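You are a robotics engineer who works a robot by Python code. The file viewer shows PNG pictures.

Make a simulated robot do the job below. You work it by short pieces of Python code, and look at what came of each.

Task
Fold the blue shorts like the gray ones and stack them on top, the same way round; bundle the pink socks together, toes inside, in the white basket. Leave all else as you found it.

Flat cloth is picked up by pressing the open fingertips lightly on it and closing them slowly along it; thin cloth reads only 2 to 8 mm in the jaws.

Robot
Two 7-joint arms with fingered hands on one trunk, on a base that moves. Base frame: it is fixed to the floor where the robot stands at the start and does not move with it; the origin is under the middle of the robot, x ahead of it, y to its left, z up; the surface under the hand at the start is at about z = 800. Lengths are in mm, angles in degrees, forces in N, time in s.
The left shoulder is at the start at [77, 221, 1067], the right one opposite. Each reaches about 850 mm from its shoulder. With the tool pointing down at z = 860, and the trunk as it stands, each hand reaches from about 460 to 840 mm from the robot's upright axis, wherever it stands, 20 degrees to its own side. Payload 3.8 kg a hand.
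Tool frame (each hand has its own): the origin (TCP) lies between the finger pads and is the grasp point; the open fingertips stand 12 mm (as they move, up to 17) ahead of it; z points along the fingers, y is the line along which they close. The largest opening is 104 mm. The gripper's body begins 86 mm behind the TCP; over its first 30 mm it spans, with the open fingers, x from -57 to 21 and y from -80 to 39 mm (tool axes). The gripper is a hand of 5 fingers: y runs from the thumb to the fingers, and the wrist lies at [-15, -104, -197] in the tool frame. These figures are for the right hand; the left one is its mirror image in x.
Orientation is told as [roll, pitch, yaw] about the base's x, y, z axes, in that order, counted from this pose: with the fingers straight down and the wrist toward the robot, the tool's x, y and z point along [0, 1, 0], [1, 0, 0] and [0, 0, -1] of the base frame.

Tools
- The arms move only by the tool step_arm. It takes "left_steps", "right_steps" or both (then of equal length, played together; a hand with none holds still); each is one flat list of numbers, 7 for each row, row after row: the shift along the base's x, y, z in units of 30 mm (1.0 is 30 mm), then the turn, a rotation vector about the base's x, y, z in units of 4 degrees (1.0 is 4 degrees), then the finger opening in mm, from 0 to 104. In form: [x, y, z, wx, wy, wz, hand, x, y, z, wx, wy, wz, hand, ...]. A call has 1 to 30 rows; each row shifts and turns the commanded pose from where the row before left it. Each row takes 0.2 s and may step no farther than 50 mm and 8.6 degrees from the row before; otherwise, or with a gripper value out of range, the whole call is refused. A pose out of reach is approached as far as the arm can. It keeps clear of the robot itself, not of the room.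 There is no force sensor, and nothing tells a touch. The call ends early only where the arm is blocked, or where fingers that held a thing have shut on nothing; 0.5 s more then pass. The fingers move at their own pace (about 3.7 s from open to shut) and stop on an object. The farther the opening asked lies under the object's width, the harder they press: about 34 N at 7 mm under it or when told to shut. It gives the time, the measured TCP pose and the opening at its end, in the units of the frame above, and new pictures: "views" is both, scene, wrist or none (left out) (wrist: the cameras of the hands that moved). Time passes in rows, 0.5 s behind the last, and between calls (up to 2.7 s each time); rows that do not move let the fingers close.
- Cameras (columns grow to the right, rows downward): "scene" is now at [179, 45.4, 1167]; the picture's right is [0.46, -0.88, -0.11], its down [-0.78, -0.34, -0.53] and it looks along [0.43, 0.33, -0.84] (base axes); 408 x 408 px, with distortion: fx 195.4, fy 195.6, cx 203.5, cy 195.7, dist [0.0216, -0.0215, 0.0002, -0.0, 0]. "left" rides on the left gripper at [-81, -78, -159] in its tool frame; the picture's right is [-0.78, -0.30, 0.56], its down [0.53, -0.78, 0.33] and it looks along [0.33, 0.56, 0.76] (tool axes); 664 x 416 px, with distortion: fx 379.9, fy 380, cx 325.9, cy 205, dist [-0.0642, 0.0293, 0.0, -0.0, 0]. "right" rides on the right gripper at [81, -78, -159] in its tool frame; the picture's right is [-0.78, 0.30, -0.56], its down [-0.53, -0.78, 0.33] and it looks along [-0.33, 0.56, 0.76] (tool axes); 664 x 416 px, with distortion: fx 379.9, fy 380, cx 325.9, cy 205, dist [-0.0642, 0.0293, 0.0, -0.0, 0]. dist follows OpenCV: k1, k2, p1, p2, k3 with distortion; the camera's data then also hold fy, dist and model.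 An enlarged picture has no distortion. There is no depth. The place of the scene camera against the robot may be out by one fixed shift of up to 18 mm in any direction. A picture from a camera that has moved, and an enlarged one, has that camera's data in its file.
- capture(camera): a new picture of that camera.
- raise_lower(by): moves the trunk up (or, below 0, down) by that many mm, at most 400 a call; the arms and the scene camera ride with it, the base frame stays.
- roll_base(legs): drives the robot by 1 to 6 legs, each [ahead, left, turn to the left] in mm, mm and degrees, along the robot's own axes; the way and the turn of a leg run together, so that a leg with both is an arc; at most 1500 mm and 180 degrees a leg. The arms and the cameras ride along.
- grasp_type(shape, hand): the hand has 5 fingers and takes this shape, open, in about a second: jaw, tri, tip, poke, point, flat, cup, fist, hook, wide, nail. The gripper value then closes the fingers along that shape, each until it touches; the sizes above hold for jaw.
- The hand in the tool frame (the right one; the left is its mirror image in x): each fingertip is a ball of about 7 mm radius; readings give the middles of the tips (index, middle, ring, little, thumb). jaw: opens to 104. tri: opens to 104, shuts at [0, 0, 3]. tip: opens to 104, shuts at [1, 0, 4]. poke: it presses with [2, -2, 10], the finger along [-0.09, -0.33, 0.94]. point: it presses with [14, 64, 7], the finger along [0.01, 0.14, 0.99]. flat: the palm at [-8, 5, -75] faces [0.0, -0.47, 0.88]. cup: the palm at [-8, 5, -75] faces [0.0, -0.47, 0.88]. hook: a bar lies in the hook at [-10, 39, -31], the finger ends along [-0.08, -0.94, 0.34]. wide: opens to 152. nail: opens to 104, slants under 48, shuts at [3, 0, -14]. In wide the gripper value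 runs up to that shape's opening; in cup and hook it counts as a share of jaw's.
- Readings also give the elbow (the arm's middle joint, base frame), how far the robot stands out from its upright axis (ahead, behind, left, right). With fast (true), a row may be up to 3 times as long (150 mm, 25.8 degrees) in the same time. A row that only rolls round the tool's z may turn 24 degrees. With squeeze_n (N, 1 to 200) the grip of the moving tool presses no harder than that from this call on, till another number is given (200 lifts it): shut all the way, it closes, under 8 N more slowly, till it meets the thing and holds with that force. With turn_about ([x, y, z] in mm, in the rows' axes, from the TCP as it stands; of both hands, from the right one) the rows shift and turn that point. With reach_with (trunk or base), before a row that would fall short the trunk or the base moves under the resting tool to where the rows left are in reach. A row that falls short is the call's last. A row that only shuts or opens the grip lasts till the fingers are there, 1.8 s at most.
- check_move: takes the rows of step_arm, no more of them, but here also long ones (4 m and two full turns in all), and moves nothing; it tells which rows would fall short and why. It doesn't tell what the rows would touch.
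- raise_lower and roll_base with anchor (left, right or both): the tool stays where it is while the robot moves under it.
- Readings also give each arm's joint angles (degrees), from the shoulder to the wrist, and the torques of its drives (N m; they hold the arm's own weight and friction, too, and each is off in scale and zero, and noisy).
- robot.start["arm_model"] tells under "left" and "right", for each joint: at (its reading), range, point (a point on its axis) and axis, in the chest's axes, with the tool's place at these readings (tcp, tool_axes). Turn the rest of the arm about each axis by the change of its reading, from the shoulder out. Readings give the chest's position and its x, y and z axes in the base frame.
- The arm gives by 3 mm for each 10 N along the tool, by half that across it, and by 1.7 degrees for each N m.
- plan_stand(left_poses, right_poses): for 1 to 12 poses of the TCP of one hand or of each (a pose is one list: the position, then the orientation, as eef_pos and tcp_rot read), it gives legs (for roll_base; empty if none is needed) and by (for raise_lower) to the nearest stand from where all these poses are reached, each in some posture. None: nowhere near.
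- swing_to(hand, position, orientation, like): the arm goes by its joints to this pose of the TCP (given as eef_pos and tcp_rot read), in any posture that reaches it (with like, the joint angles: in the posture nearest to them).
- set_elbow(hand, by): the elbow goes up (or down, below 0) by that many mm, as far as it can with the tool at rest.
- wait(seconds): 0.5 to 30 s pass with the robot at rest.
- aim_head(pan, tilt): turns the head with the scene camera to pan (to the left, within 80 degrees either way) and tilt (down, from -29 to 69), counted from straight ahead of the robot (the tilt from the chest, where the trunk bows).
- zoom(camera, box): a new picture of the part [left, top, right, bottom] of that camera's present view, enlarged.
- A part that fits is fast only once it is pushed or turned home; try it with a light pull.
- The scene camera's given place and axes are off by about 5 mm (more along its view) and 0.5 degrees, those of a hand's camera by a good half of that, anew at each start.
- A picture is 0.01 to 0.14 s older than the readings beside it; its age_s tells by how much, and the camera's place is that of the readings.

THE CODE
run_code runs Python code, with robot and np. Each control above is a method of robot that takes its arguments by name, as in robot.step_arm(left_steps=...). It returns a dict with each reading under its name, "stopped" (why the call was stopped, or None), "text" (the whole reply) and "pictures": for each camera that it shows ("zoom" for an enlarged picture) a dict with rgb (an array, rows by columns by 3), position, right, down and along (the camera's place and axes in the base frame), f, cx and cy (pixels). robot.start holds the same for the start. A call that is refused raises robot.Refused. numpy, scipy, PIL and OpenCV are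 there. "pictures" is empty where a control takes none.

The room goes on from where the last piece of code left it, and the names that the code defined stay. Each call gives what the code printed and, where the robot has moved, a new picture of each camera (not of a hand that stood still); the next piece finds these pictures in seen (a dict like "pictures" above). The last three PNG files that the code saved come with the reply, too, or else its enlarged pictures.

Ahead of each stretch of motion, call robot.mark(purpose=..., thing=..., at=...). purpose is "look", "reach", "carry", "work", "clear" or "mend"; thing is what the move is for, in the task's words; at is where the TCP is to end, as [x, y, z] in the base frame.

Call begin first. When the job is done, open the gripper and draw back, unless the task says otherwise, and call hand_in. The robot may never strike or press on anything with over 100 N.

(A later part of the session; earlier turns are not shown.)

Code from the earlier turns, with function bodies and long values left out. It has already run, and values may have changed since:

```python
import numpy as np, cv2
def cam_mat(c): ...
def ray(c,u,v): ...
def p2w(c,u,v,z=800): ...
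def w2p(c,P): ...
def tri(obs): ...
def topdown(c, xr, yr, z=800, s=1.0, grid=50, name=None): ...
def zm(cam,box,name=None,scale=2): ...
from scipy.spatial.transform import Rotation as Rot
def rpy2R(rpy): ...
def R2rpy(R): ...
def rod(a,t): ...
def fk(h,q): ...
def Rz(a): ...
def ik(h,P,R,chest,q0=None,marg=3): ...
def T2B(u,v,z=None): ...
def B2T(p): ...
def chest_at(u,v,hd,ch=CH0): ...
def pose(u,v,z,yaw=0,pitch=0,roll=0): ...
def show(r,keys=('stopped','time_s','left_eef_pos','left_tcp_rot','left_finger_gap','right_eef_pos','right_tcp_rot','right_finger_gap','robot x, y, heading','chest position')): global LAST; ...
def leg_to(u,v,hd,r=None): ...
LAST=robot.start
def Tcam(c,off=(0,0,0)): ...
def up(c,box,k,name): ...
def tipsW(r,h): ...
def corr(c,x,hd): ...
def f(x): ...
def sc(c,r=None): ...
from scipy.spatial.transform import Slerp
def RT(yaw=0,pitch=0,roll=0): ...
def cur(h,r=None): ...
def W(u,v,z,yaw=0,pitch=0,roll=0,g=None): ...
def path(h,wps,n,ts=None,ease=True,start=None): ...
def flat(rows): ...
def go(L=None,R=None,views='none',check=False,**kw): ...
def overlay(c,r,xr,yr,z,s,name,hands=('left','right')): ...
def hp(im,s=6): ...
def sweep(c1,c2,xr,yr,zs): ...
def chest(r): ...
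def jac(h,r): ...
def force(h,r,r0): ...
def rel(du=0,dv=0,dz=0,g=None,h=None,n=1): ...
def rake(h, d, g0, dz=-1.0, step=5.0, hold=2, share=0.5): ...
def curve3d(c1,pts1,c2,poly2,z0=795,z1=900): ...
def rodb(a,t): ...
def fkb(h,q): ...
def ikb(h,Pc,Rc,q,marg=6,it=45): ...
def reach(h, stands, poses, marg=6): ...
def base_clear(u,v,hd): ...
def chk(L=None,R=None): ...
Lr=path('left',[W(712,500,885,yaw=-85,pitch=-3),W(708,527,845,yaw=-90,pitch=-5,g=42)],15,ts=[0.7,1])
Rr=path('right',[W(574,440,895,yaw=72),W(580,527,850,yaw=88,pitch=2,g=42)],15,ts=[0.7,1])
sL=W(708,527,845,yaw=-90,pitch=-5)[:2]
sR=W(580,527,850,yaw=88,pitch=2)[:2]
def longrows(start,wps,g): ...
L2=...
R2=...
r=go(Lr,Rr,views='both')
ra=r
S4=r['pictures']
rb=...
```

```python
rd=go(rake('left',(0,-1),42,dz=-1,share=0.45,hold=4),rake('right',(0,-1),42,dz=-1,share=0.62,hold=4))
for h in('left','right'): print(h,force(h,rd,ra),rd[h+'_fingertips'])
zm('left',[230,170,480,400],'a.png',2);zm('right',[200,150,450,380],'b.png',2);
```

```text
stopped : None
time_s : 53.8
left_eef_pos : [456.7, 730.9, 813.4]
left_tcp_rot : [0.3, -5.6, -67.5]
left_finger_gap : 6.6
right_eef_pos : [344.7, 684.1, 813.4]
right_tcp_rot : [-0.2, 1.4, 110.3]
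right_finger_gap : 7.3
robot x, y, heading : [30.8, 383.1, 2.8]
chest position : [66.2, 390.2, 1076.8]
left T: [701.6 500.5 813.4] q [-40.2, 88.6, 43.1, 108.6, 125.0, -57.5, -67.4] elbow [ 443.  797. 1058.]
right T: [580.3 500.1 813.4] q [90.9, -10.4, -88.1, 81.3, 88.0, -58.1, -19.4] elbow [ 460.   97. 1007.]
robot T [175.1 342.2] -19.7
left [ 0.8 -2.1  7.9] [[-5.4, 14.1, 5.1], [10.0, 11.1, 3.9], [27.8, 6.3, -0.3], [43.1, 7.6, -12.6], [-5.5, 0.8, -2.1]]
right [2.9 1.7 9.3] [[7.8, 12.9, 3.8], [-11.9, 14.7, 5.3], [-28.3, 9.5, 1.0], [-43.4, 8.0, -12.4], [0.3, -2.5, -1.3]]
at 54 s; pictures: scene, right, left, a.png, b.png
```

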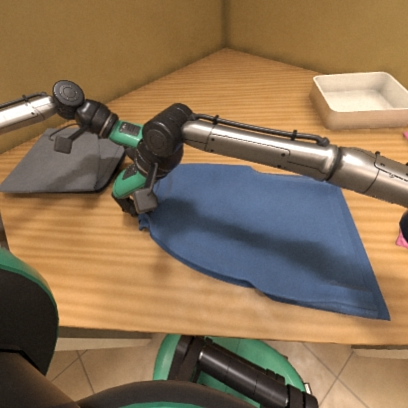

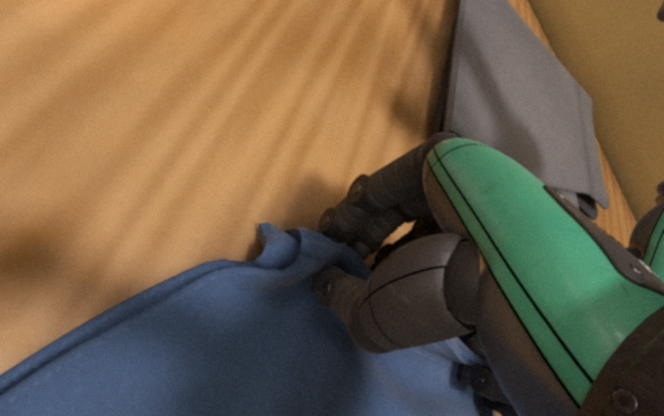

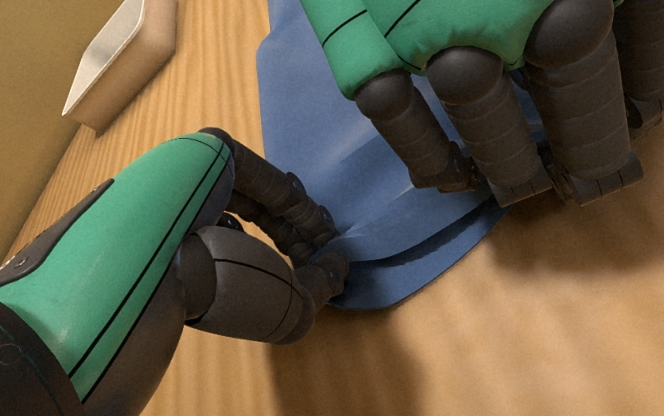

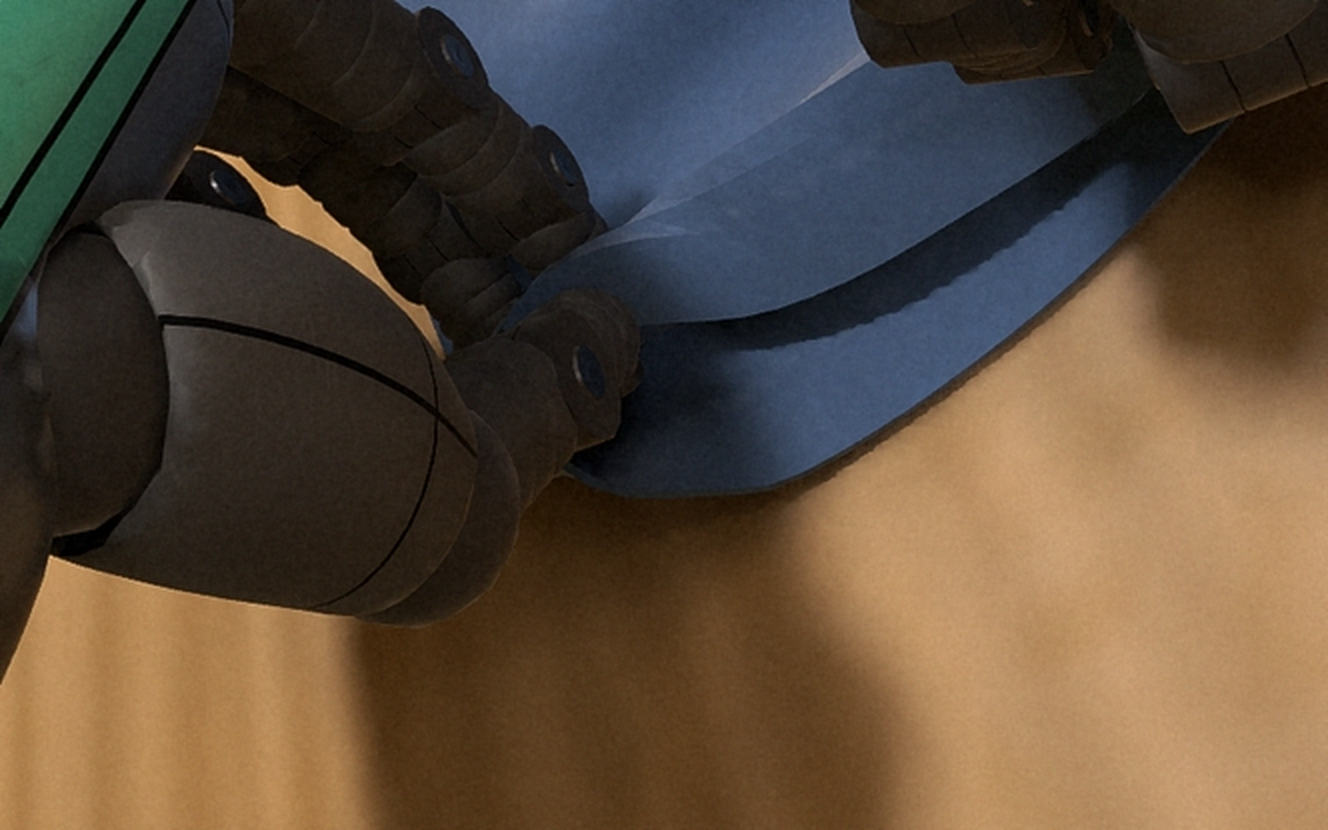

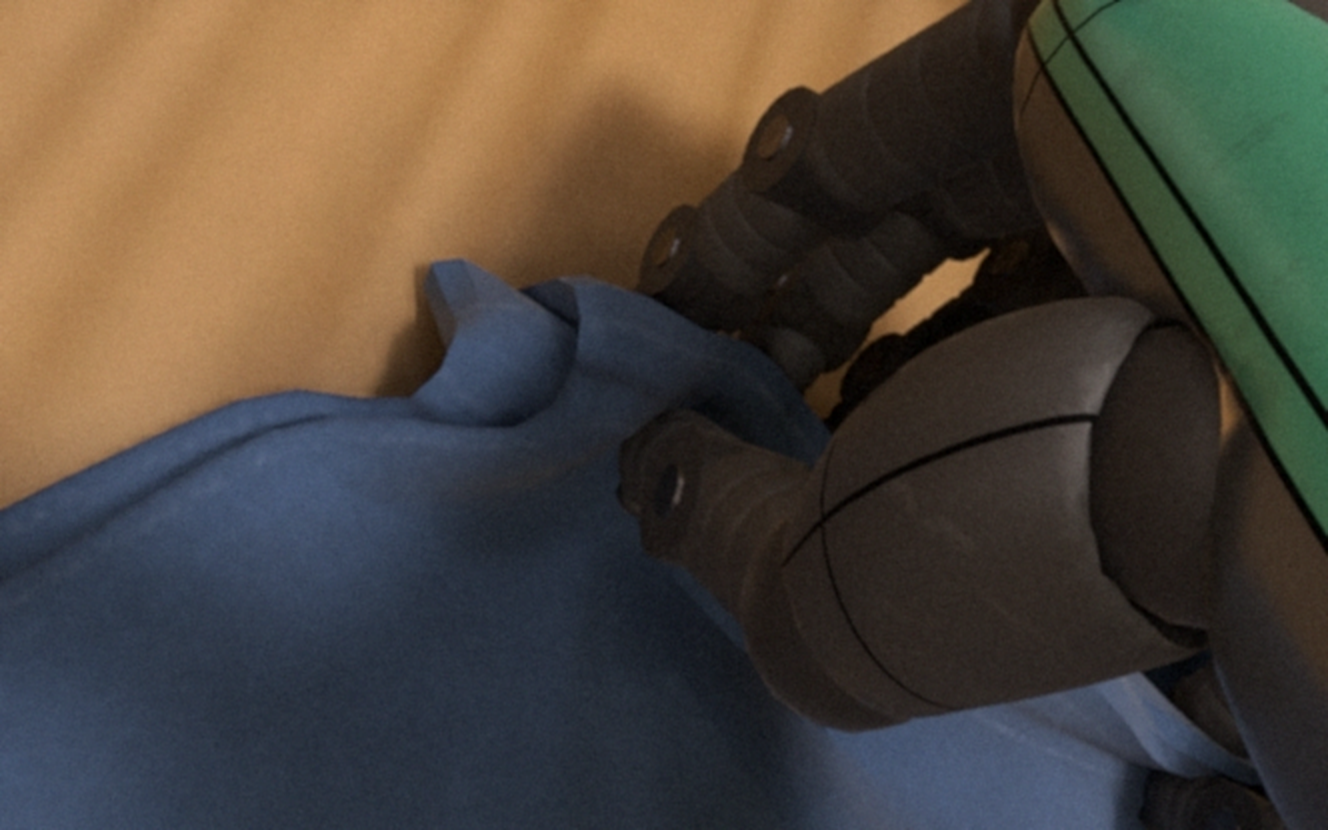

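```python
robot.mark(purpose='work',thing='blue shorts',at=list(T2B(575,68,832)))
Lr=path('left',[W(702,494,845,-90,-4),W(701,455,905,-90,-2)],6,ts=[0.35,1])
Rr=path('right',[W(579,494,845,88,1),W(578,455,905,88,-2)],6,ts=[0.35,1])
r=go(Lr,Rr,views='both')
zm('scene',[80,130,240,290],'a.png');
```

```text
stopped : None
time_s : 55.5
left_eef_pos : [472.9, 688.4, 899.1]
left_tcp_rot : [-0.3, -1.5, -67.7]
left_finger_gap : 1.0
right_eef_pos : [361.1, 639.9, 900.0]
right_tcp_rot : [0.1, -1.4, 110.8]
right_finger_gap : 4.5
robot x, y, heading : [30.7, 383.1, 2.8]
chest position : [67.8, 390.7, 1076.4]
left T: [700.3 455.  899.1] q [-33.2, 96.3, 49.0, 112.3, 123.6, -63.6, -50.3] elbow [ 470.  783. 1090.]
right T: [578.5 453.  900. ] q [103.3, 0.0, -85.1, 91.3, 101.9, -58.3, -19.8] elbow [ 458.   43. 1068.]
robot T [175.  342.2] -19.7
at 56 s; pictures: scene, right, left, a.png
```

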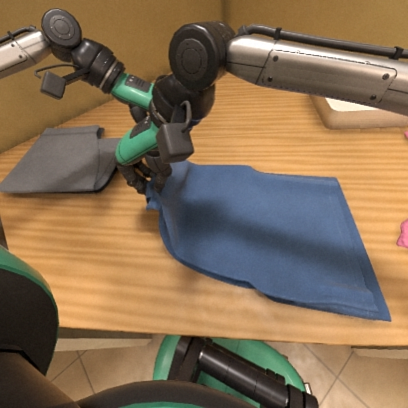

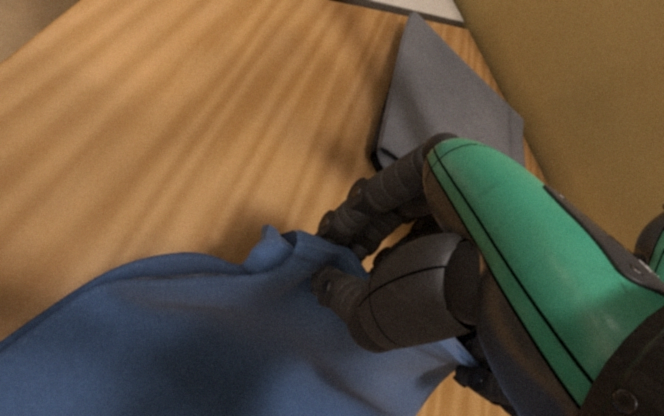

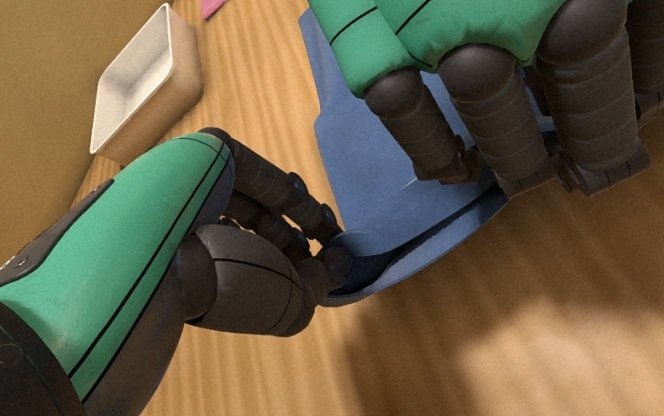

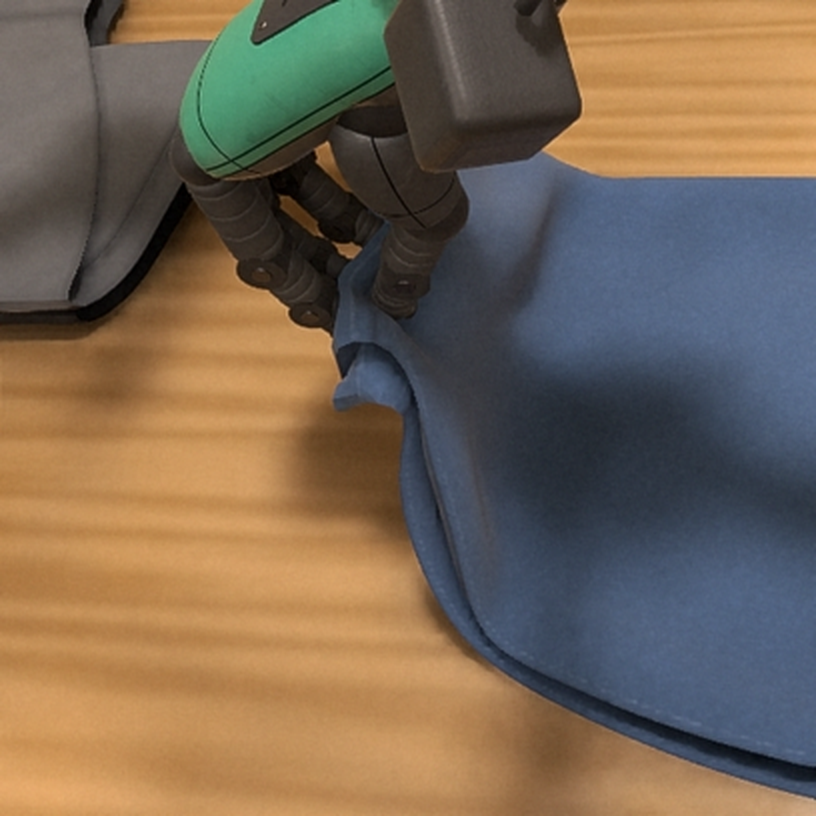

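```python
ts=[0.22,0.42,0.62,0.84,1]
Lr=path('left',[W(700,375,978,-90,2),W(698,280,1005,-90,6),W(696,190,985,-90,10),W(694,112,920,-90,15),W(693,82,865,-90,18)],20,ts=ts)
Rr=path('right',[W(577,375,978,88,-6),W(575,280,1005,88,-10),W(573,190,985,88,-16),W(571,114,920,88,-22),W(570,84,865,88,-25)],20,ts=ts)
if chk(Lr,Rr):
    r=go(Lr,Rr,views='both')
    Zs=zm('scene',[200,130,408,338],'a.png')
    topdown(sc(r['pictures']['scene']),(350,800),(-100,450),z=808,s=1.8,grid=50,name='c.png');
```

```text
left hand would fall short: row 12, 13, 14, 15, 16, 17, 18, 19, 20 (row 12: joint 2 at its end (1 is at the shoulder); short by 11.0 mm and 1.0 degrees; another posture of the arm reaches the last pose; with reach_with the robot looks for a place from which the rows are in reach)
at 56 s; pictures: scene
```

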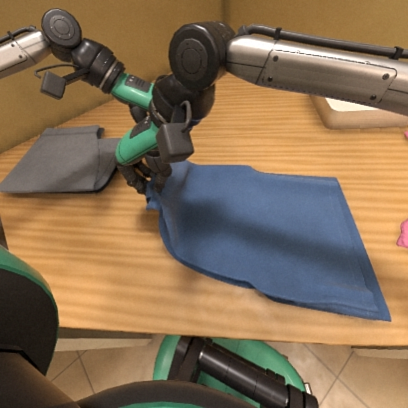

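```python
for lp,ly in ((0,-90),(8,-90),(0,-100),(10,-105),(-8,-90)):
    Lr=path('left',[W(700,375,978,-90+(ly+90)*.2,lp*.1),W(698,280,1005,-90+(ly+90)*.4,lp*.3),W(696,190,985,-90+(ly+90)*.7,lp*.6),W(694,112,920,ly,lp*.8),W(693,82,865,ly,lp),W(693,66,832,ly,lp),W(693,-10,822,ly,0)],28,ts=[.17,.33,.48,.66,.78,.86,1])
    print(lp,ly); chk(Lr)
# self-motion of the left arm at the present pose
def selfmotion(h,r,P=None,R=None,n=60,step=4):
    cp,cR=chest(r); p,Rr_=cur(h,r)
    if P is not None: p,Rr_=P,R
    Pc=(cR.T@(p-cp))[None]; Rc=(cR.T@Rr_)[None]; out=[]
    for sgn in(1,-1):
        q=np.array(r[h+'_joint angles'],float)[None]; prev=None
        for k in range(n):
            pp,RR,pts,axs=fkb(h,q); J=np.concatenate([np.cross(axs,pp[:,None]-pts),200*axs],2).transpose(0,2,1)[0]
            nv=np.linalg.svd(J)[2][-1]
            if prev is None: nv=nv*np.sign(nv[0])*sgn
            elif nv@prev<0: nv=-nv
            prev=nv; q2,e,pts=ikb(h,Pc,Rc,q+step*nv,marg=0,it=6)
            if e[0]>1 or np.abs(q2-q).max()<0.3: break
            q=q2
            if k%4==0: out.append((sgn,q[0].round().tolist(),B2T(cR@pts[0,3]+cp).round().tolist()))
    return out
for o in selfmotion('left',LAST): print(o)
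```

```text
0 -90
left hand would fall short: row 16, 17, 18, 19, 20, 21, 22, 23, 24, 25, 26, 27, 28 (row 16: joint 2 at its end (1 is at the shoulder); short by 24.0 mm and 0.0 degrees; another posture of the arm reaches the last pose; with reach_with the robot looks for a place from which the rows are in reach)

8 -90
left hand would fall short: row 15, 16, 17, 18, 19, 20, 21, 22, 23, 24, 25, 26, 27, 28 (row 15: joint 2 at its end (1 is at the shoulder); short by 23.0 mm and 0.0 degrees; another posture of the arm reaches the last pose; with reach_with the robot looks for a place from which the rows are in reach)

0 -100
left hand would fall short: row 15, 16, 17, 18, 19, 20, 21, 22, 23, 24, 25, 26, 27, 28 (row 15: joint 2 at its end (1 is at the shoulder); short by 8.0 mm and 0.0 degrees; another posture of the arm reaches the last pose; with reach_with the robot looks for a place from which the rows are in reach)

10 -105
left hand would fall short: row 14, 15, 16, 17, 18, 19, 20, 21, 22, 23, 24, 25, 26, 27, 28 (row 14: joint 2 at its end (1 is at the shoulder); short by 12.0 mm and 1.0 degrees; another posture of the arm reaches the last pose; with reach_with the robot looks for a place from which the rows are in reach)

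-8 -90
left hand would fall short: row 17, 18, 19, 20, 21, 22, 23, 24, 25, 26, 27, 28 (row 17: joint 1, 2 at its end (1 is at the shoulder); short by 18.0 mm and 0.0 degrees; another posture of the arm reaches the last pose; with reach_with the robot looks for a place from which the rows are in reach)

(1, [-31.0, 97.0, 46.0, 112.0, 124.0, -63.0, -51.0], [470.0, 783.0, 1092.0])
(1, [-20.0, 98.0, 35.0, 112.0, 126.0, -62.0, -52.0], [470.0, 782.0, 1102.0])
(1, [-10.0, 101.0, 23.0, 112.0, 130.0, -59.0, -54.0], [469.0, 780.0, 1118.0])
(1, [-3.0, 107.0, 13.0, 112.0, 136.0, -55.0, -58.0], [467.0, 773.0, 1145.0])
(1, [0.0, 114.0, 6.0, 112.0, 145.0, -51.0, -64.0], [466.0, 761.0, 1177.0])
(1, [1.0, 121.0, 1.0, 112.0, 155.0, -48.0, -72.0], [466.0, 744.0, 1208.0])
(1, [1.0, 127.0, -3.0, 112.0, 164.0, -46.0, -79.0], [466.0, 727.0, 1232.0])
(-1, [-36.0, 96.0, 52.0, 112.0, 123.0, -64.0, -50.0], [470.0, 783.0, 1089.0])
(-1, [-47.0, 95.0, 63.0, 112.0, 122.0, -65.0, -49.0], [471.0, 783.0, 1082.0])
(-1, [-58.0, 95.0, 75.0, 112.0, 121.0, -66.0, -49.0], [471.0, 783.0, 1077.0])
at 56 s; pictures: scene
```

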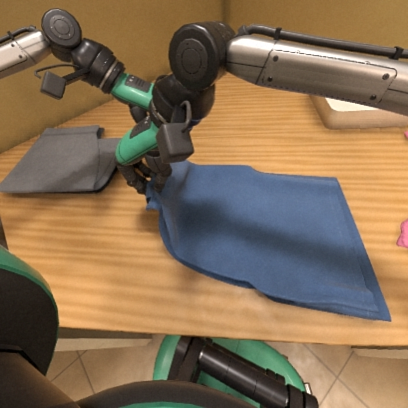

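```python
def track(h,q,targets,marg=0):
    # targets: list of (chest,P,R)
    q=np.array(q,float)[None]; out=[]
    for (cp,cR),P,R in targets:
        q,e,pts=ikb(h,(cR.T@(P-cp))[None],(cR.T@R)[None],q,marg=marg,it=12); out.append((q[0].copy(),e[0],B2T(cR@pts[0,3]+cp)))
    return out
def fake(r,h,q,ch):
    d=dict(r); d[h+'_joint angles']=list(q); d['chest position']=ch[0]; d['chest axes']=ch[1].T; return d
def chest_moved(r,du=0,dv=0,dh=0,dz=0):
    cp,cR=chest(r); b=np.array(list(r['robot x, y, heading'][:2])+[0.]); return (b+T2B(du,dv,dz)+Rz(dh)@(cp-b),Rz(dh)@cR)
P,R=cur('left')
for dh in(-6,-9,-12):
    o=track('left',LAST['left_joint angles'],[(chest_moved(LAST,dh=a),P,R) for a in np.linspace(0,dh,12)])
    print(dh,o[-1][0].round(),o[-1][1].round(1))
    for s in selfmotion('left',fake(LAST,'left',o[-1][0],chest_moved(LAST,dh=dh)),n=60): print('   ',s)
```

```text
-6 [-30.  82.  52. 116. 116. -72. -47.] 0.0
    (1, [-27.0, 82.0, 49.0, 116.0, 115.0, -72.0, -46.0], [470.0, 776.0, 1040.0])
    (1, [-16.0, 80.0, 39.0, 116.0, 113.0, -74.0, -45.0], [471.0, 774.0, 1027.0])
    (1, [-4.0, 76.0, 30.0, 116.0, 110.0, -78.0, -44.0], [473.0, 769.0, 1007.0])
    (1, [6.0, 70.0, 23.0, 116.0, 105.0, -84.0, -42.0], [477.0, 758.0, 977.0])
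    (1, [15.0, 62.0, 20.0, 116.0, 99.0, -92.0, -40.0], [483.0, 737.0, 939.0])
    (1, [21.0, 52.0, 20.0, 116.0, 92.0, -101.0, -39.0], [489.0, 706.0, 902.0])
    (1, [26.0, 43.0, 21.0, 116.0, 85.0, -110.0, -40.0], [497.0, 668.0, 872.0])
    (-1, [-33.0, 82.0, 54.0, 116.0, 116.0, -71.0, -47.0], [470.0, 777.0, 1045.0])
    (-1, [-45.0, 83.0, 65.0, 116.0, 117.0, -70.0, -47.0], [469.0, 778.0, 1053.0])
    (-1, [-57.0, 84.0, 76.0, 116.0, 119.0, -69.0, -48.0], [469.0, 778.0, 1059.0])
    (-1, [-66.0, 84.0, 85.0, 116.0, 119.0, -68.0, -49.0], [468.0, 778.0, 1064.0])
-9 [-30.  75.  55. 118. 112. -76. -45.] 0.0
    (1, [-27.0, 75.0, 52.0, 118.0, 112.0, -77.0, -45.0], [470.0, 767.0, 1014.0])
    (1, [-15.0, 72.0, 43.0, 118.0, 109.0, -81.0, -44.0], [472.0, 761.0, 993.0])
    (1, [-4.0, 67.0, 36.0, 118.0, 104.0, -86.0, -42.0], [476.0, 750.0, 966.0])
    (1, [6.0, 60.0, 31.0, 118.0, 99.0, -94.0, -40.0], [482.0, 730.0, 932.0])
    (1, [14.0, 52.0, 29.0, 118.0, 93.0, -102.0, -40.0], [489.0, 700.0, 898.0])
    (1, [21.0, 43.0, 28.0, 118.0, 86.0, -111.0, -40.0], [498.0, 663.0, 868.0])
    (-1, [-33.0, 76.0, 57.0, 118.0, 113.0, -76.0, -46.0], [469.0, 769.0, 1023.0])
    (-1, [-45.0, 77.0, 67.0, 118.0, 115.0, -73.0, -47.0], [467.0, 772.0, 1038.0])
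    (-1, [-57.0, 78.0, 77.0, 118.0, 118.0, -71.0, -48.0], [466.0, 774.0, 1050.0])
    (-1, [-66.0, 78.0, 85.0, 118.0, 119.0, -69.0, -49.0], [465.0, 774.0, 1059.0])
-12 [-30.  69.  58. 119. 110. -80. -45.] 0.0
    (1, [-27.0, 68.0, 56.0, 119.0, 109.0, -82.0, -44.0], [469.0, 756.0, 992.0])
    (1, [-16.0, 65.0, 48.0, 119.0, 105.0, -87.0, -43.0], [473.0, 746.0, 966.0])
    (1, [-5.0, 59.0, 42.0, 119.0, 101.0, -93.0, -41.0], [479.0, 728.0, 935.0])
    (1, [5.0, 53.0, 38.0, 119.0, 95.0, -101.0, -40.0], [486.0, 702.0, 903.0])
    (1, [14.0, 45.0, 36.0, 119.0, 89.0, -110.0, -40.0], [495.0, 667.0, 873.0])
    (-1, [-33.0, 70.0, 60.0, 119.0, 111.0, -79.0, -45.0], [468.0, 760.0, 1003.0])
    (-1, [-45.0, 71.0, 70.0, 119.0, 114.0, -76.0, -47.0], [465.0, 765.0, 1024.0])
    (-1, [-57.0, 73.0, 79.0, 119.0, 117.0, -73.0, -48.0], [463.0, 768.0, 1042.0])
at 56 s; pictures: none, as the robot has not moved
```

```python
ch5=chest_moved(LAST,dh=-5)
q=ikb('left',(ch5[1].T@(P-ch5[0]))[None],(ch5[1].T@R)[None],np.array([[13,65,20,116,101,-89,-40.]]),marg=0)[0][0]
wps=[(P,R),W(700,375,978,-90,2),W(698,280,1005,-90,6),W(696,190,985,-90,10),W(694,112,920,-90,15),W(693,66,832,-90,18),W(693,-15,822,-90,0),W(695,265,811,-90,0),W(695,200,1100,-90,0)]
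tg=[]
for a,b in zip(wps[:-1],wps[1:]):
    for t in np.linspace(0,1,6)[1:]: tg.append((ch5,a[0]*(1-t)+b[0]*t,Slerp([0,1],Rot.from_matrix([a[1],b[1]]))(t).as_matrix()))
o=track('left',q,tg,marg=2)
for x in o[4::5]: print(x[0].round(),x[1].round(1),x[2].round())
if max(x[1] for x in o)<3:
    r=robot.roll_base(legs=[[0,0,-5.5]],anchor='both'); show(r); print(r['text'][-80:])
```

```text
[ 61.  62. -19. 112.  99. -94. -23.] 0.0 [560. 692. 989.]
[  80.   43.  -34.  104.   88. -101.  -13.] 0.0 [ 614.  594. 1000.]
[  87.   28.  -45.   93.   79. -100.  -10.] 0.0 [ 627.  515. 1009.]
[ 88.  15. -54.  79.  71. -95. -11.] 0.0 [ 617.  448. 1004.]
[ 84.   7. -61.  66.  65. -86. -15.] 0.0 [598. 407. 983.]
[ 80.   2. -57.  60.  65. -68. -20.] 0.0 [582. 389. 964.]
[ 56.  53. -42. 110.  80. -70. -23.] 0.0 [563. 655. 938.]
[  98.   30.  -40.   89.   89. -100.   -9.] 0.0 [ 632.  522. 1063.]
stopped : None
time_s : 57.0
left_eef_pos : [473.3, 688.0, 898.9]
left_tcp_rot : [-0.5, -1.8, -68.0]
left_finger_gap : 0.0
right_eef_pos : [362.0, 639.4, 899.6]
right_tcp_rot : [0.3, -1.2, 110.5]
right_finger_gap : 4.5
robot x, y, heading : [26.2, 388.8, -3.0]
chest position : [67.7, 386.9, 1076.2]
left T: [700.6 454.5 898.9] q [-29.8, 83.4, 50.6, 115.5, 116.7, -71.2, -47.3] elbow [ 470.  777. 1046.]
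right T: [579.1 452.2 899.6] q [102.4, -7.4, -84.4, 85.4, 103.1, -60.2, -23.8] elbow [ 438.   54. 1064.]
robot T [173.  349.2] -25.5
.0482, 0.9988, -0.0001], [0.2366, -0.0113, 0.9716]]
head pan, tilt: [23.9, 42.0]
at 57 s; pictures: scene
```

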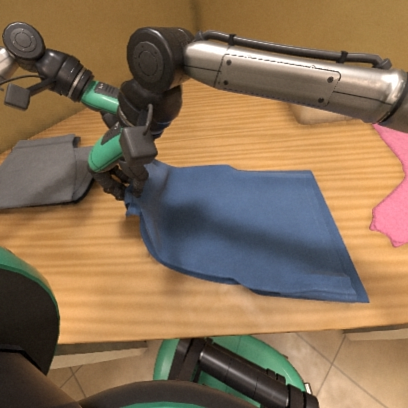

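```python
r=robot.set_elbow(hand='left',by=-90); show(r)
zm('left',[230,170,480,400],'a.png',1)
ts=[0.22,0.42,0.62,0.84,1]
Lr=path('left',[W(700,375,978,-90,2),W(698,280,1005,-90,6),W(696,190,985,-90,10),W(694,112,920,-90,15),W(693,82,865,-90,18)],20,ts=ts)
Rr=path('right',[W(577,375,978,88,-6),W(575,280,1005,88,-10),W(573,190,985,88,-16),W(571,114,920,88,-22),W(570,84,865,88,-25)],20,ts=ts)
chk(Lr,Rr)
```

```text
stopped : None
time_s : 58.7
left_eef_pos : [473.3, 688.1, 898.8]
left_tcp_rot : [-0.4, -1.9, -68.0]
left_finger_gap : 0.0
right_eef_pos : [362.1, 639.5, 899.4]
right_tcp_rot : [0.3, -1.2, 110.5]
right_finger_gap : 4.5
robot x, y, heading : [26.2, 388.8, -2.9]
chest position : [67.5, 387.1, 1076.4]
left T: [700.6 454.6 898.8] q [12.4, 67.1, 19.1, 115.6, 102.9, -86.8, -41.6] elbow [479. 751. 962.]
right T: [579.3 452.3 899.4] q [102.3, -7.4, -84.4, 85.4, 103.0, -60.2, -23.9] elbow [ 438.   54. 1063.]
robot T [173.  349.2] -25.4
every row is in reach
at 59 s; pictures: scene, a.png
```

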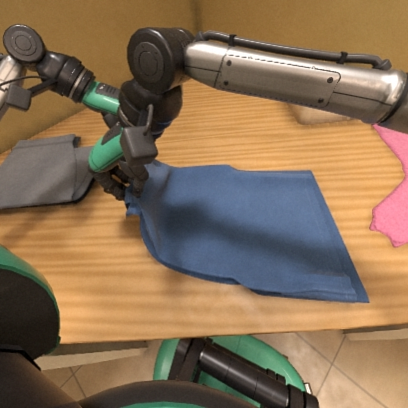

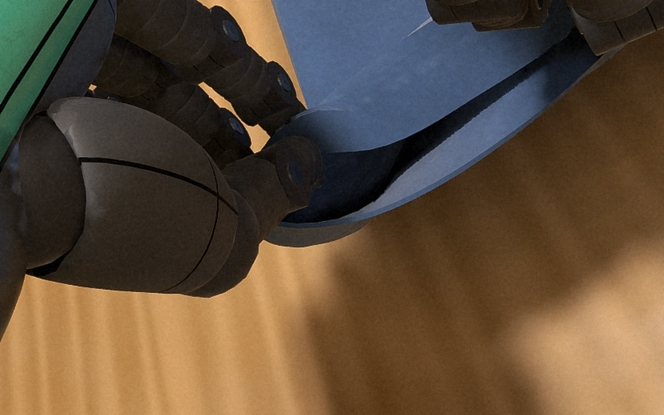

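```python
r=go(Lr,Rr,views='both')
Zs=zm('scene',[180,120,400,340],'a.png')
topdown(sc(r['pictures']['scene']),(350,800),(-100,450),z=808,s=1.8,grid=50,name='c.png');
```

```text
stopped : None
time_s : 63.1
left_eef_pos : [608.8, 339.8, 864.8]
left_tcp_rot : [-0.4, 18.0, -67.8]
left_finger_gap : 0.0
right_eef_pos : [494.5, 295.4, 864.9]
right_tcp_rot : [0.0, -25.0, 110.6]
right_finger_gap : 2.8
robot x, y, heading : [26.2, 388.8, -2.9]
chest position : [67.6, 386.2, 1077.1]
left T: [692.5  81.  864.8] q [85.6, 10.1, -58.5, 70.4, 67.4, -90.4, -13.4] elbow [606. 419. 992.]
right T: [569.9  83.7 864.9] q [75.3, 45.4, -62.3, 89.9, 130.4, -79.7, -77.1] elbow [ 254. -143.  974.]
robot T [173.  349.2] -25.4
at 64 s; pictures: scene, right, left, a.png, c.png
```

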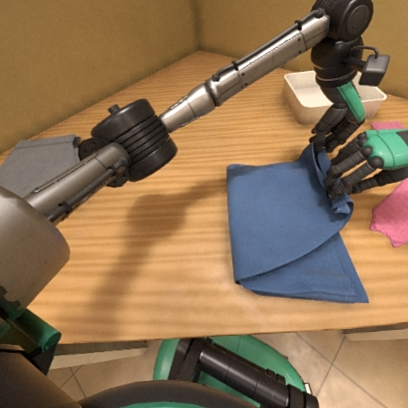

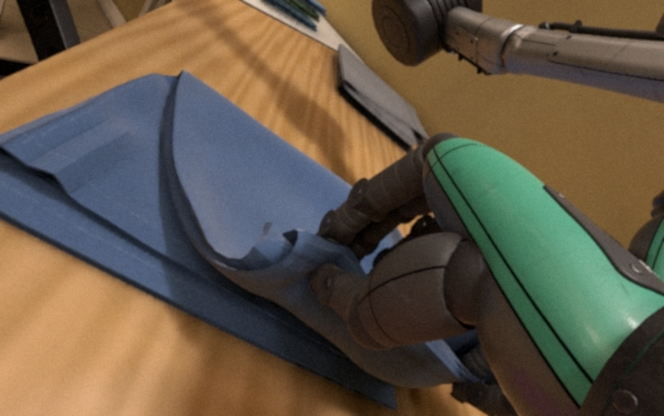

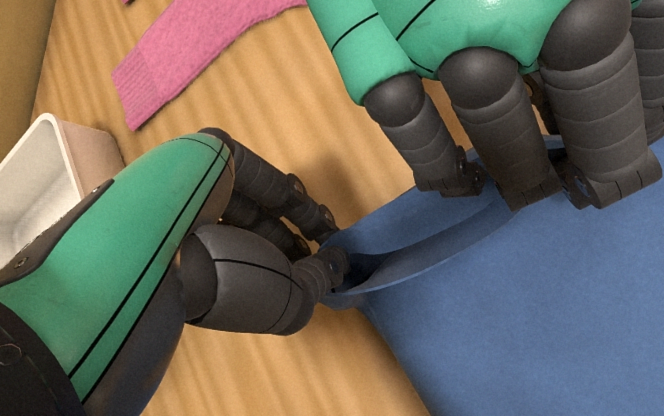

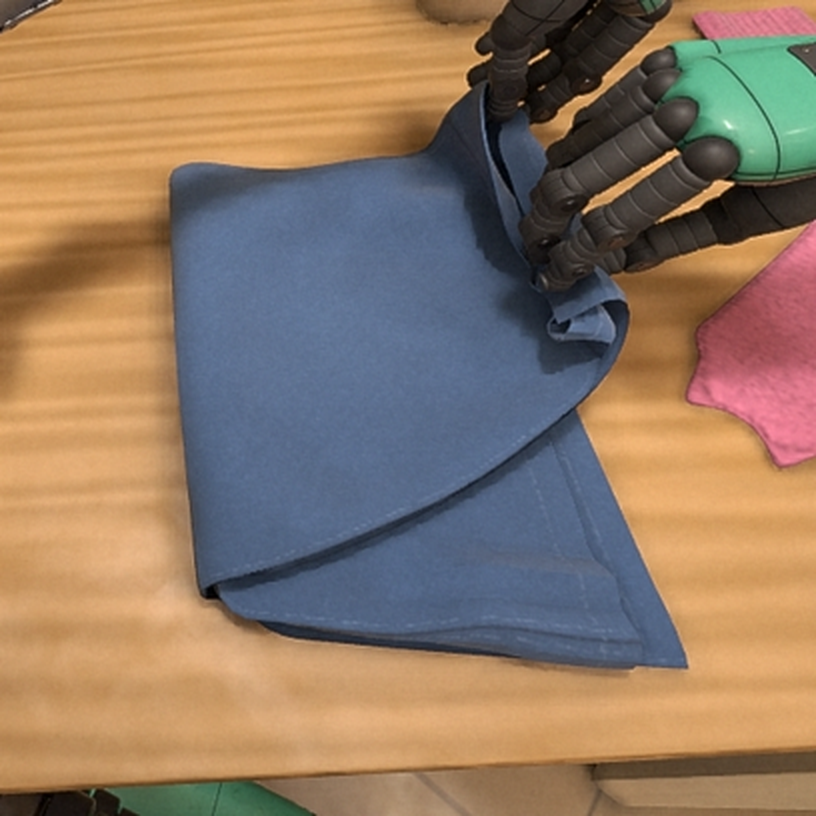

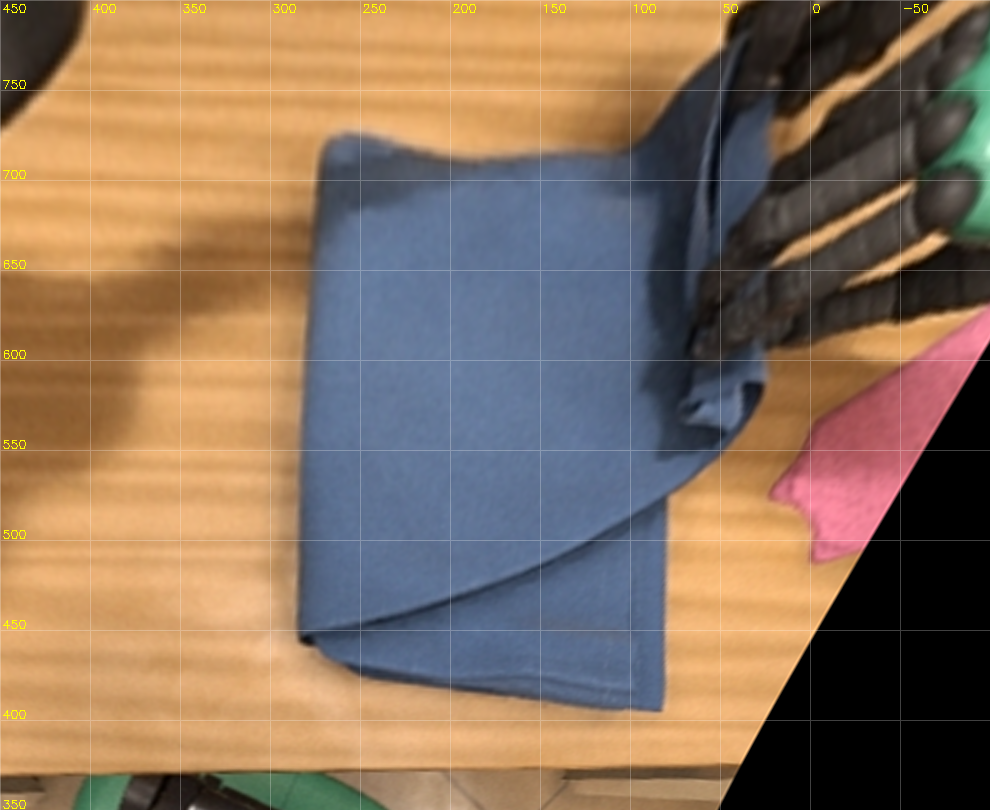

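```python
Lr=path('left',[W(699,52,832,-90,18)],5)
Rr=path('right',[W(577,58,832,88,-27)],5)
if chk(Lr,Rr):
    r=go(Lr,Rr,views='both')
    Zs=zm('scene',[215,120,405,310],'a.png')
    topdown(sc(Zs),(350,800),(-100,450),z=808,s=1.8,grid=50,name='c.png');
```

```text
every row is in reach

stopped : None
time_s : 65.1
left_eef_pos : [625.8, 316.6, 832.7]
left_tcp_rot : [0.5, 18.0, -67.2]
left_finger_gap : 0.0
right_eef_pos : [510.3, 275.6, 832.1]
right_tcp_rot : [0.2, -26.9, 110.2]
right_finger_gap : 2.8
robot x, y, heading : [26.2, 388.8, -2.9]
chest position : [67.3, 386.6, 1077.1]
left T: [699.3  53.  832.7] q [85.3, 4.5, -60.5, 61.0, 64.6, -85.4, -16.4] elbow [595. 392. 989.]
right T: [576.9  59.3 832.1] q [72.3, 43.8, -61.7, 82.1, 130.8, -82.7, -83.9] elbow [ 256. -137.  961.]
robot T [173.  349.2] -25.4
at 65 s; pictures: scene, right, left, a.png, c.png
```

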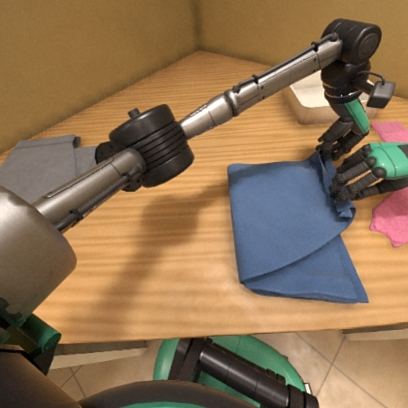

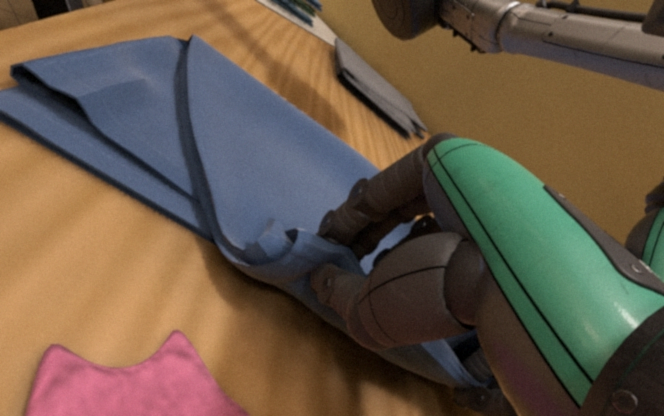

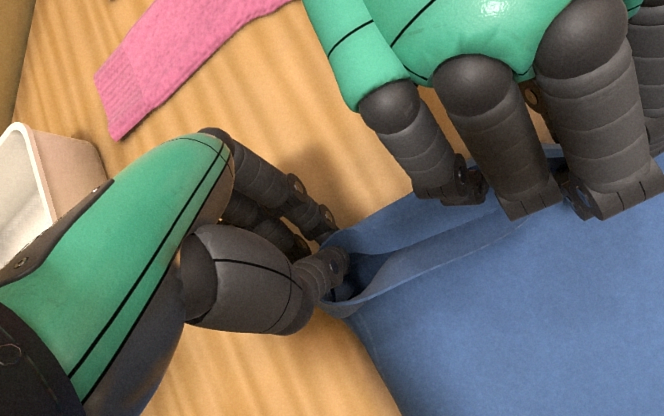

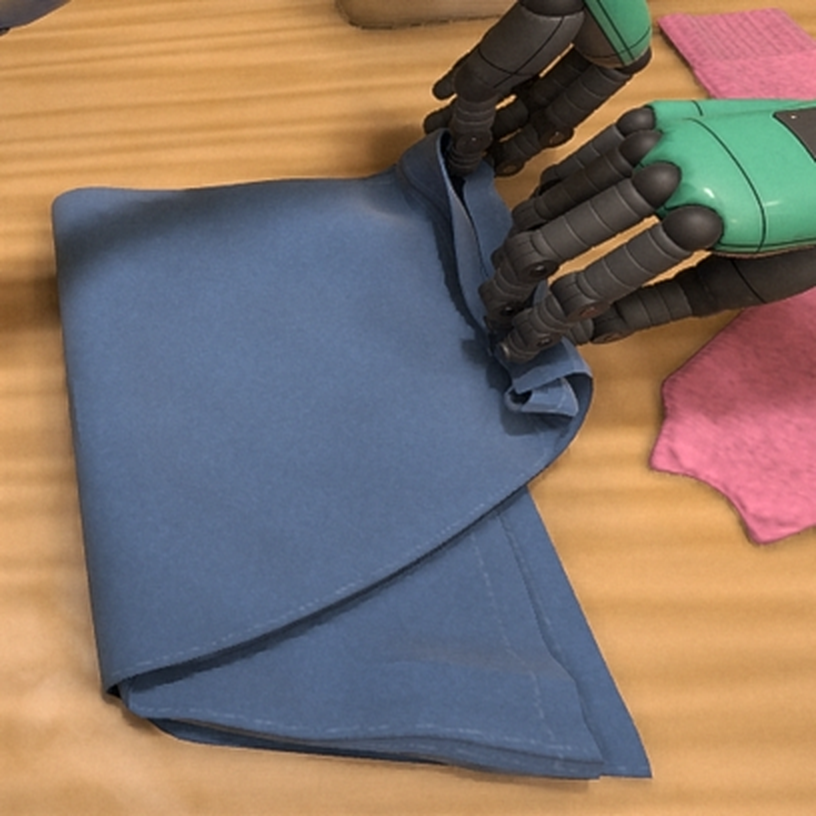

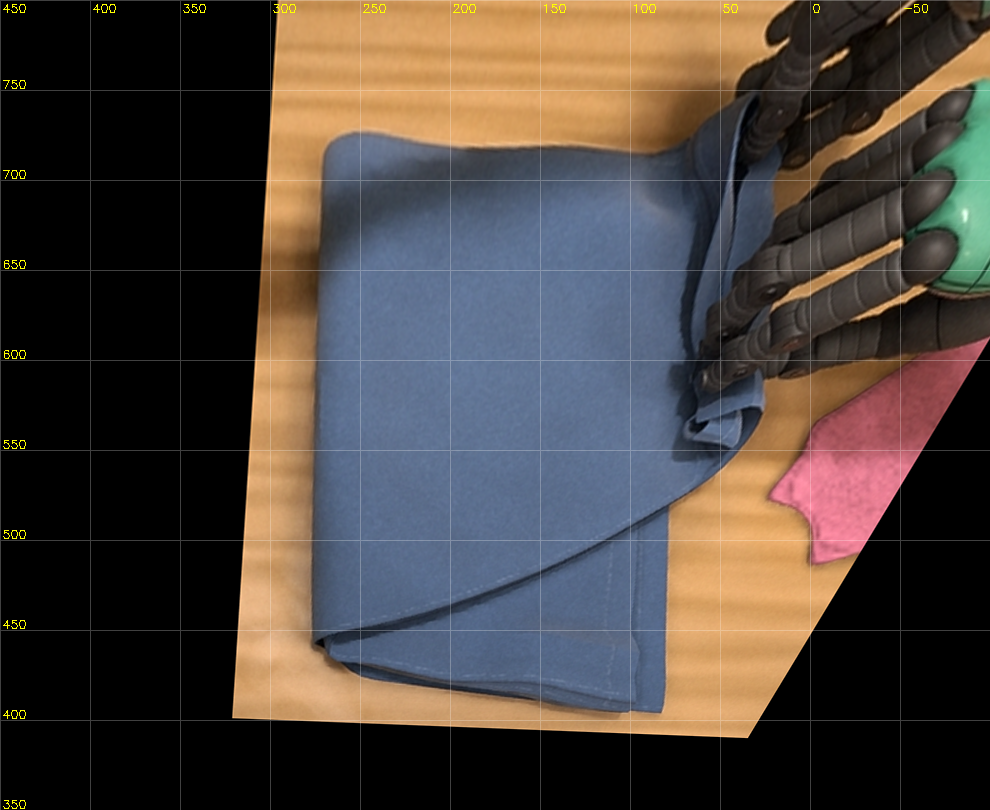

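```python
robot.mark(purpose='clear',thing='blue shorts',at=list(T2B(577,-20,825)))
Lr=path('left',[W(699,26,830,-90,8)],8,ease=False)
Rr=path('right',[W(577,40,830,88,-20)],8,ease=False)
for rows in (Lr,Rr):
    for i,x in enumerate(rows): x[6]=min(40.,14.+5*i)
if chk(Lr,Rr):
    r=go(Lr,Rr,views='both')
    Zs=zm('scene',[285,125,405,245],'a.png')
```

```text
every row is in reach

stopped : None
time_s : 67.5
left_eef_pos : [636.5, 292.2, 830.0]
left_tcp_rot : [0.1, 8.2, -67.4]
left_finger_gap : 37.8
right_eef_pos : [517.8, 257.3, 829.9]
right_tcp_rot : [-0.4, -20.3, 110.8]
right_finger_gap : 39.5
robot x, y, heading : [26.2, 388.8, -2.9]
chest position : [67.9, 386.5, 1076.0]
left T: [699.9  26.4 830. ] q [81.9, 5.7, -57.5, 63.7, 64.6, -77.3, -17.5] elbow [593. 400. 973.]
right T: [576.8  39.6 829.9] q [76.4, 45.3, -64.8, 82.9, 127.3, -83.1, -83.0] elbow [ 257. -143.  975.]
robot T [173.  349.2] -25.4
at 68 s; pictures: scene, right, left, a.png
```

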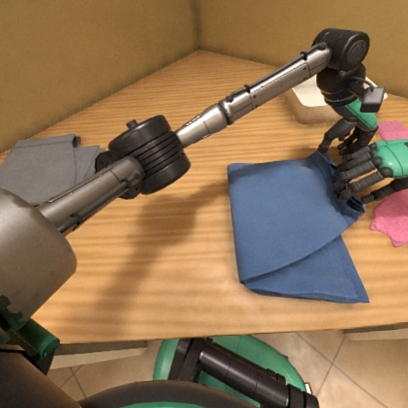

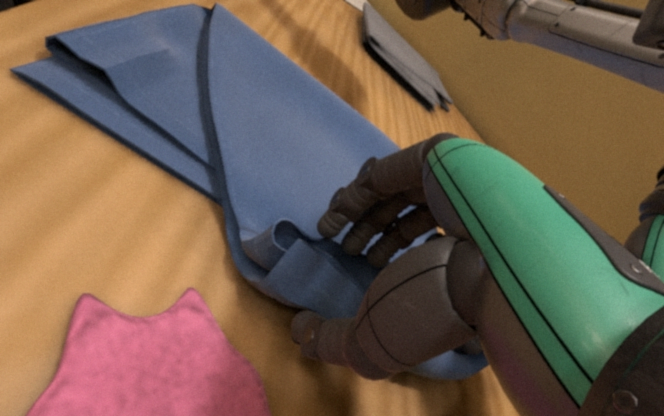

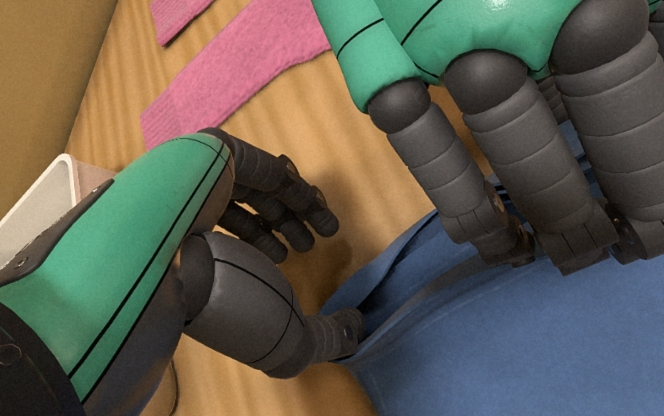

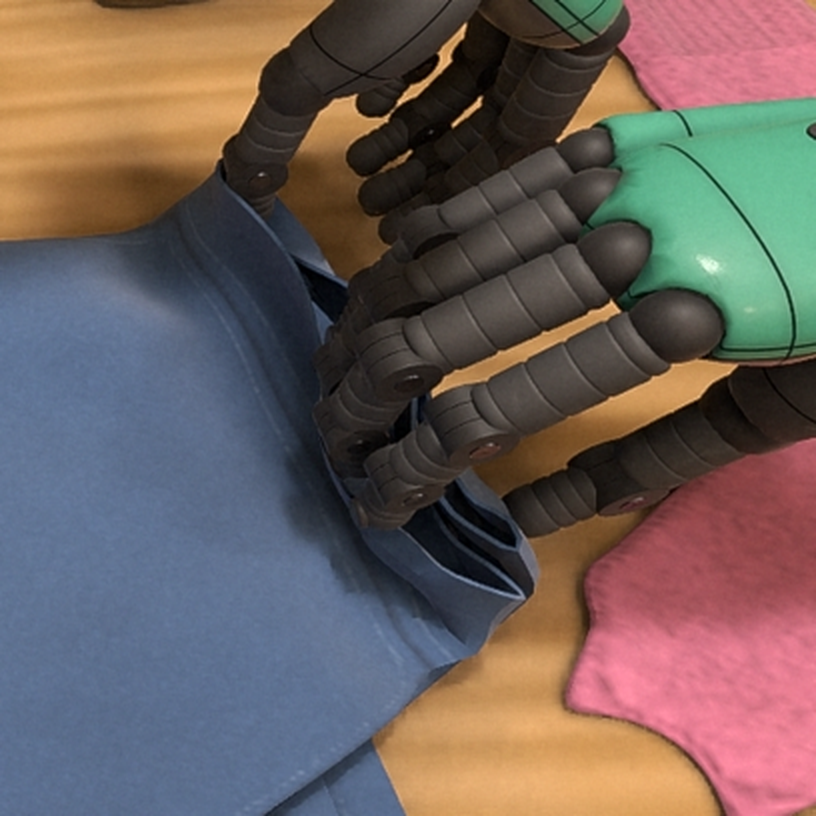

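```python
robot.mark(purpose='work',thing='blue shorts',at=list(T2B(574,-36,820)))
Lr=path('left',[W(699,8,826,-90,2),W(699,-15,822,-90,-2),W(699,-48,822,-90,-3)],13,ts=[0.35,0.6,1])
Rr=path('right',[W(576,50,828,88,-8),W(575,32,820,88,2),W(574,-36,819,88,5)],13,ts=[0.3,0.55,1])
if chk(Lr,Rr):
    r=go(Lr,Rr,views='both')
    Zs=zm('scene',[215,120,405,310],'a.png')
    topdown(sc(Zs),(350,800),(-100,450),z=808,s=1.8,grid=50,name='c.png');
```

```text
every row is in reach

stopped : None
time_s : 70.6
left_eef_pos : [663.8, 222.6, 821.9]
left_tcp_rot : [-0.3, -3.2, -67.6]
left_finger_gap : 38.1
right_eef_pos : [543.7, 187.5, 819.1]
right_tcp_rot : [0.2, 5.0, 110.6]
right_finger_gap : 40.6
robot x, y, heading : [26.2, 388.8, -2.9]
chest position : [67.0, 387.0, 1077.5]
left T: [698.5 -48.4 821.9] q [83.3, -2.2, -59.7, 49.9, 69.8, -61.2, -23.8] elbow [575. 364. 982.]
right T: [574.1 -34.8 819.1] q [85.7, 47.0, -71.7, 84.7, 108.8, -87.1, -77.7] elbow [ 259. -151. 1010.]
robot T [173.  349.2] -25.4
at 71 s; pictures: scene, right, left, a.png, c.png
```

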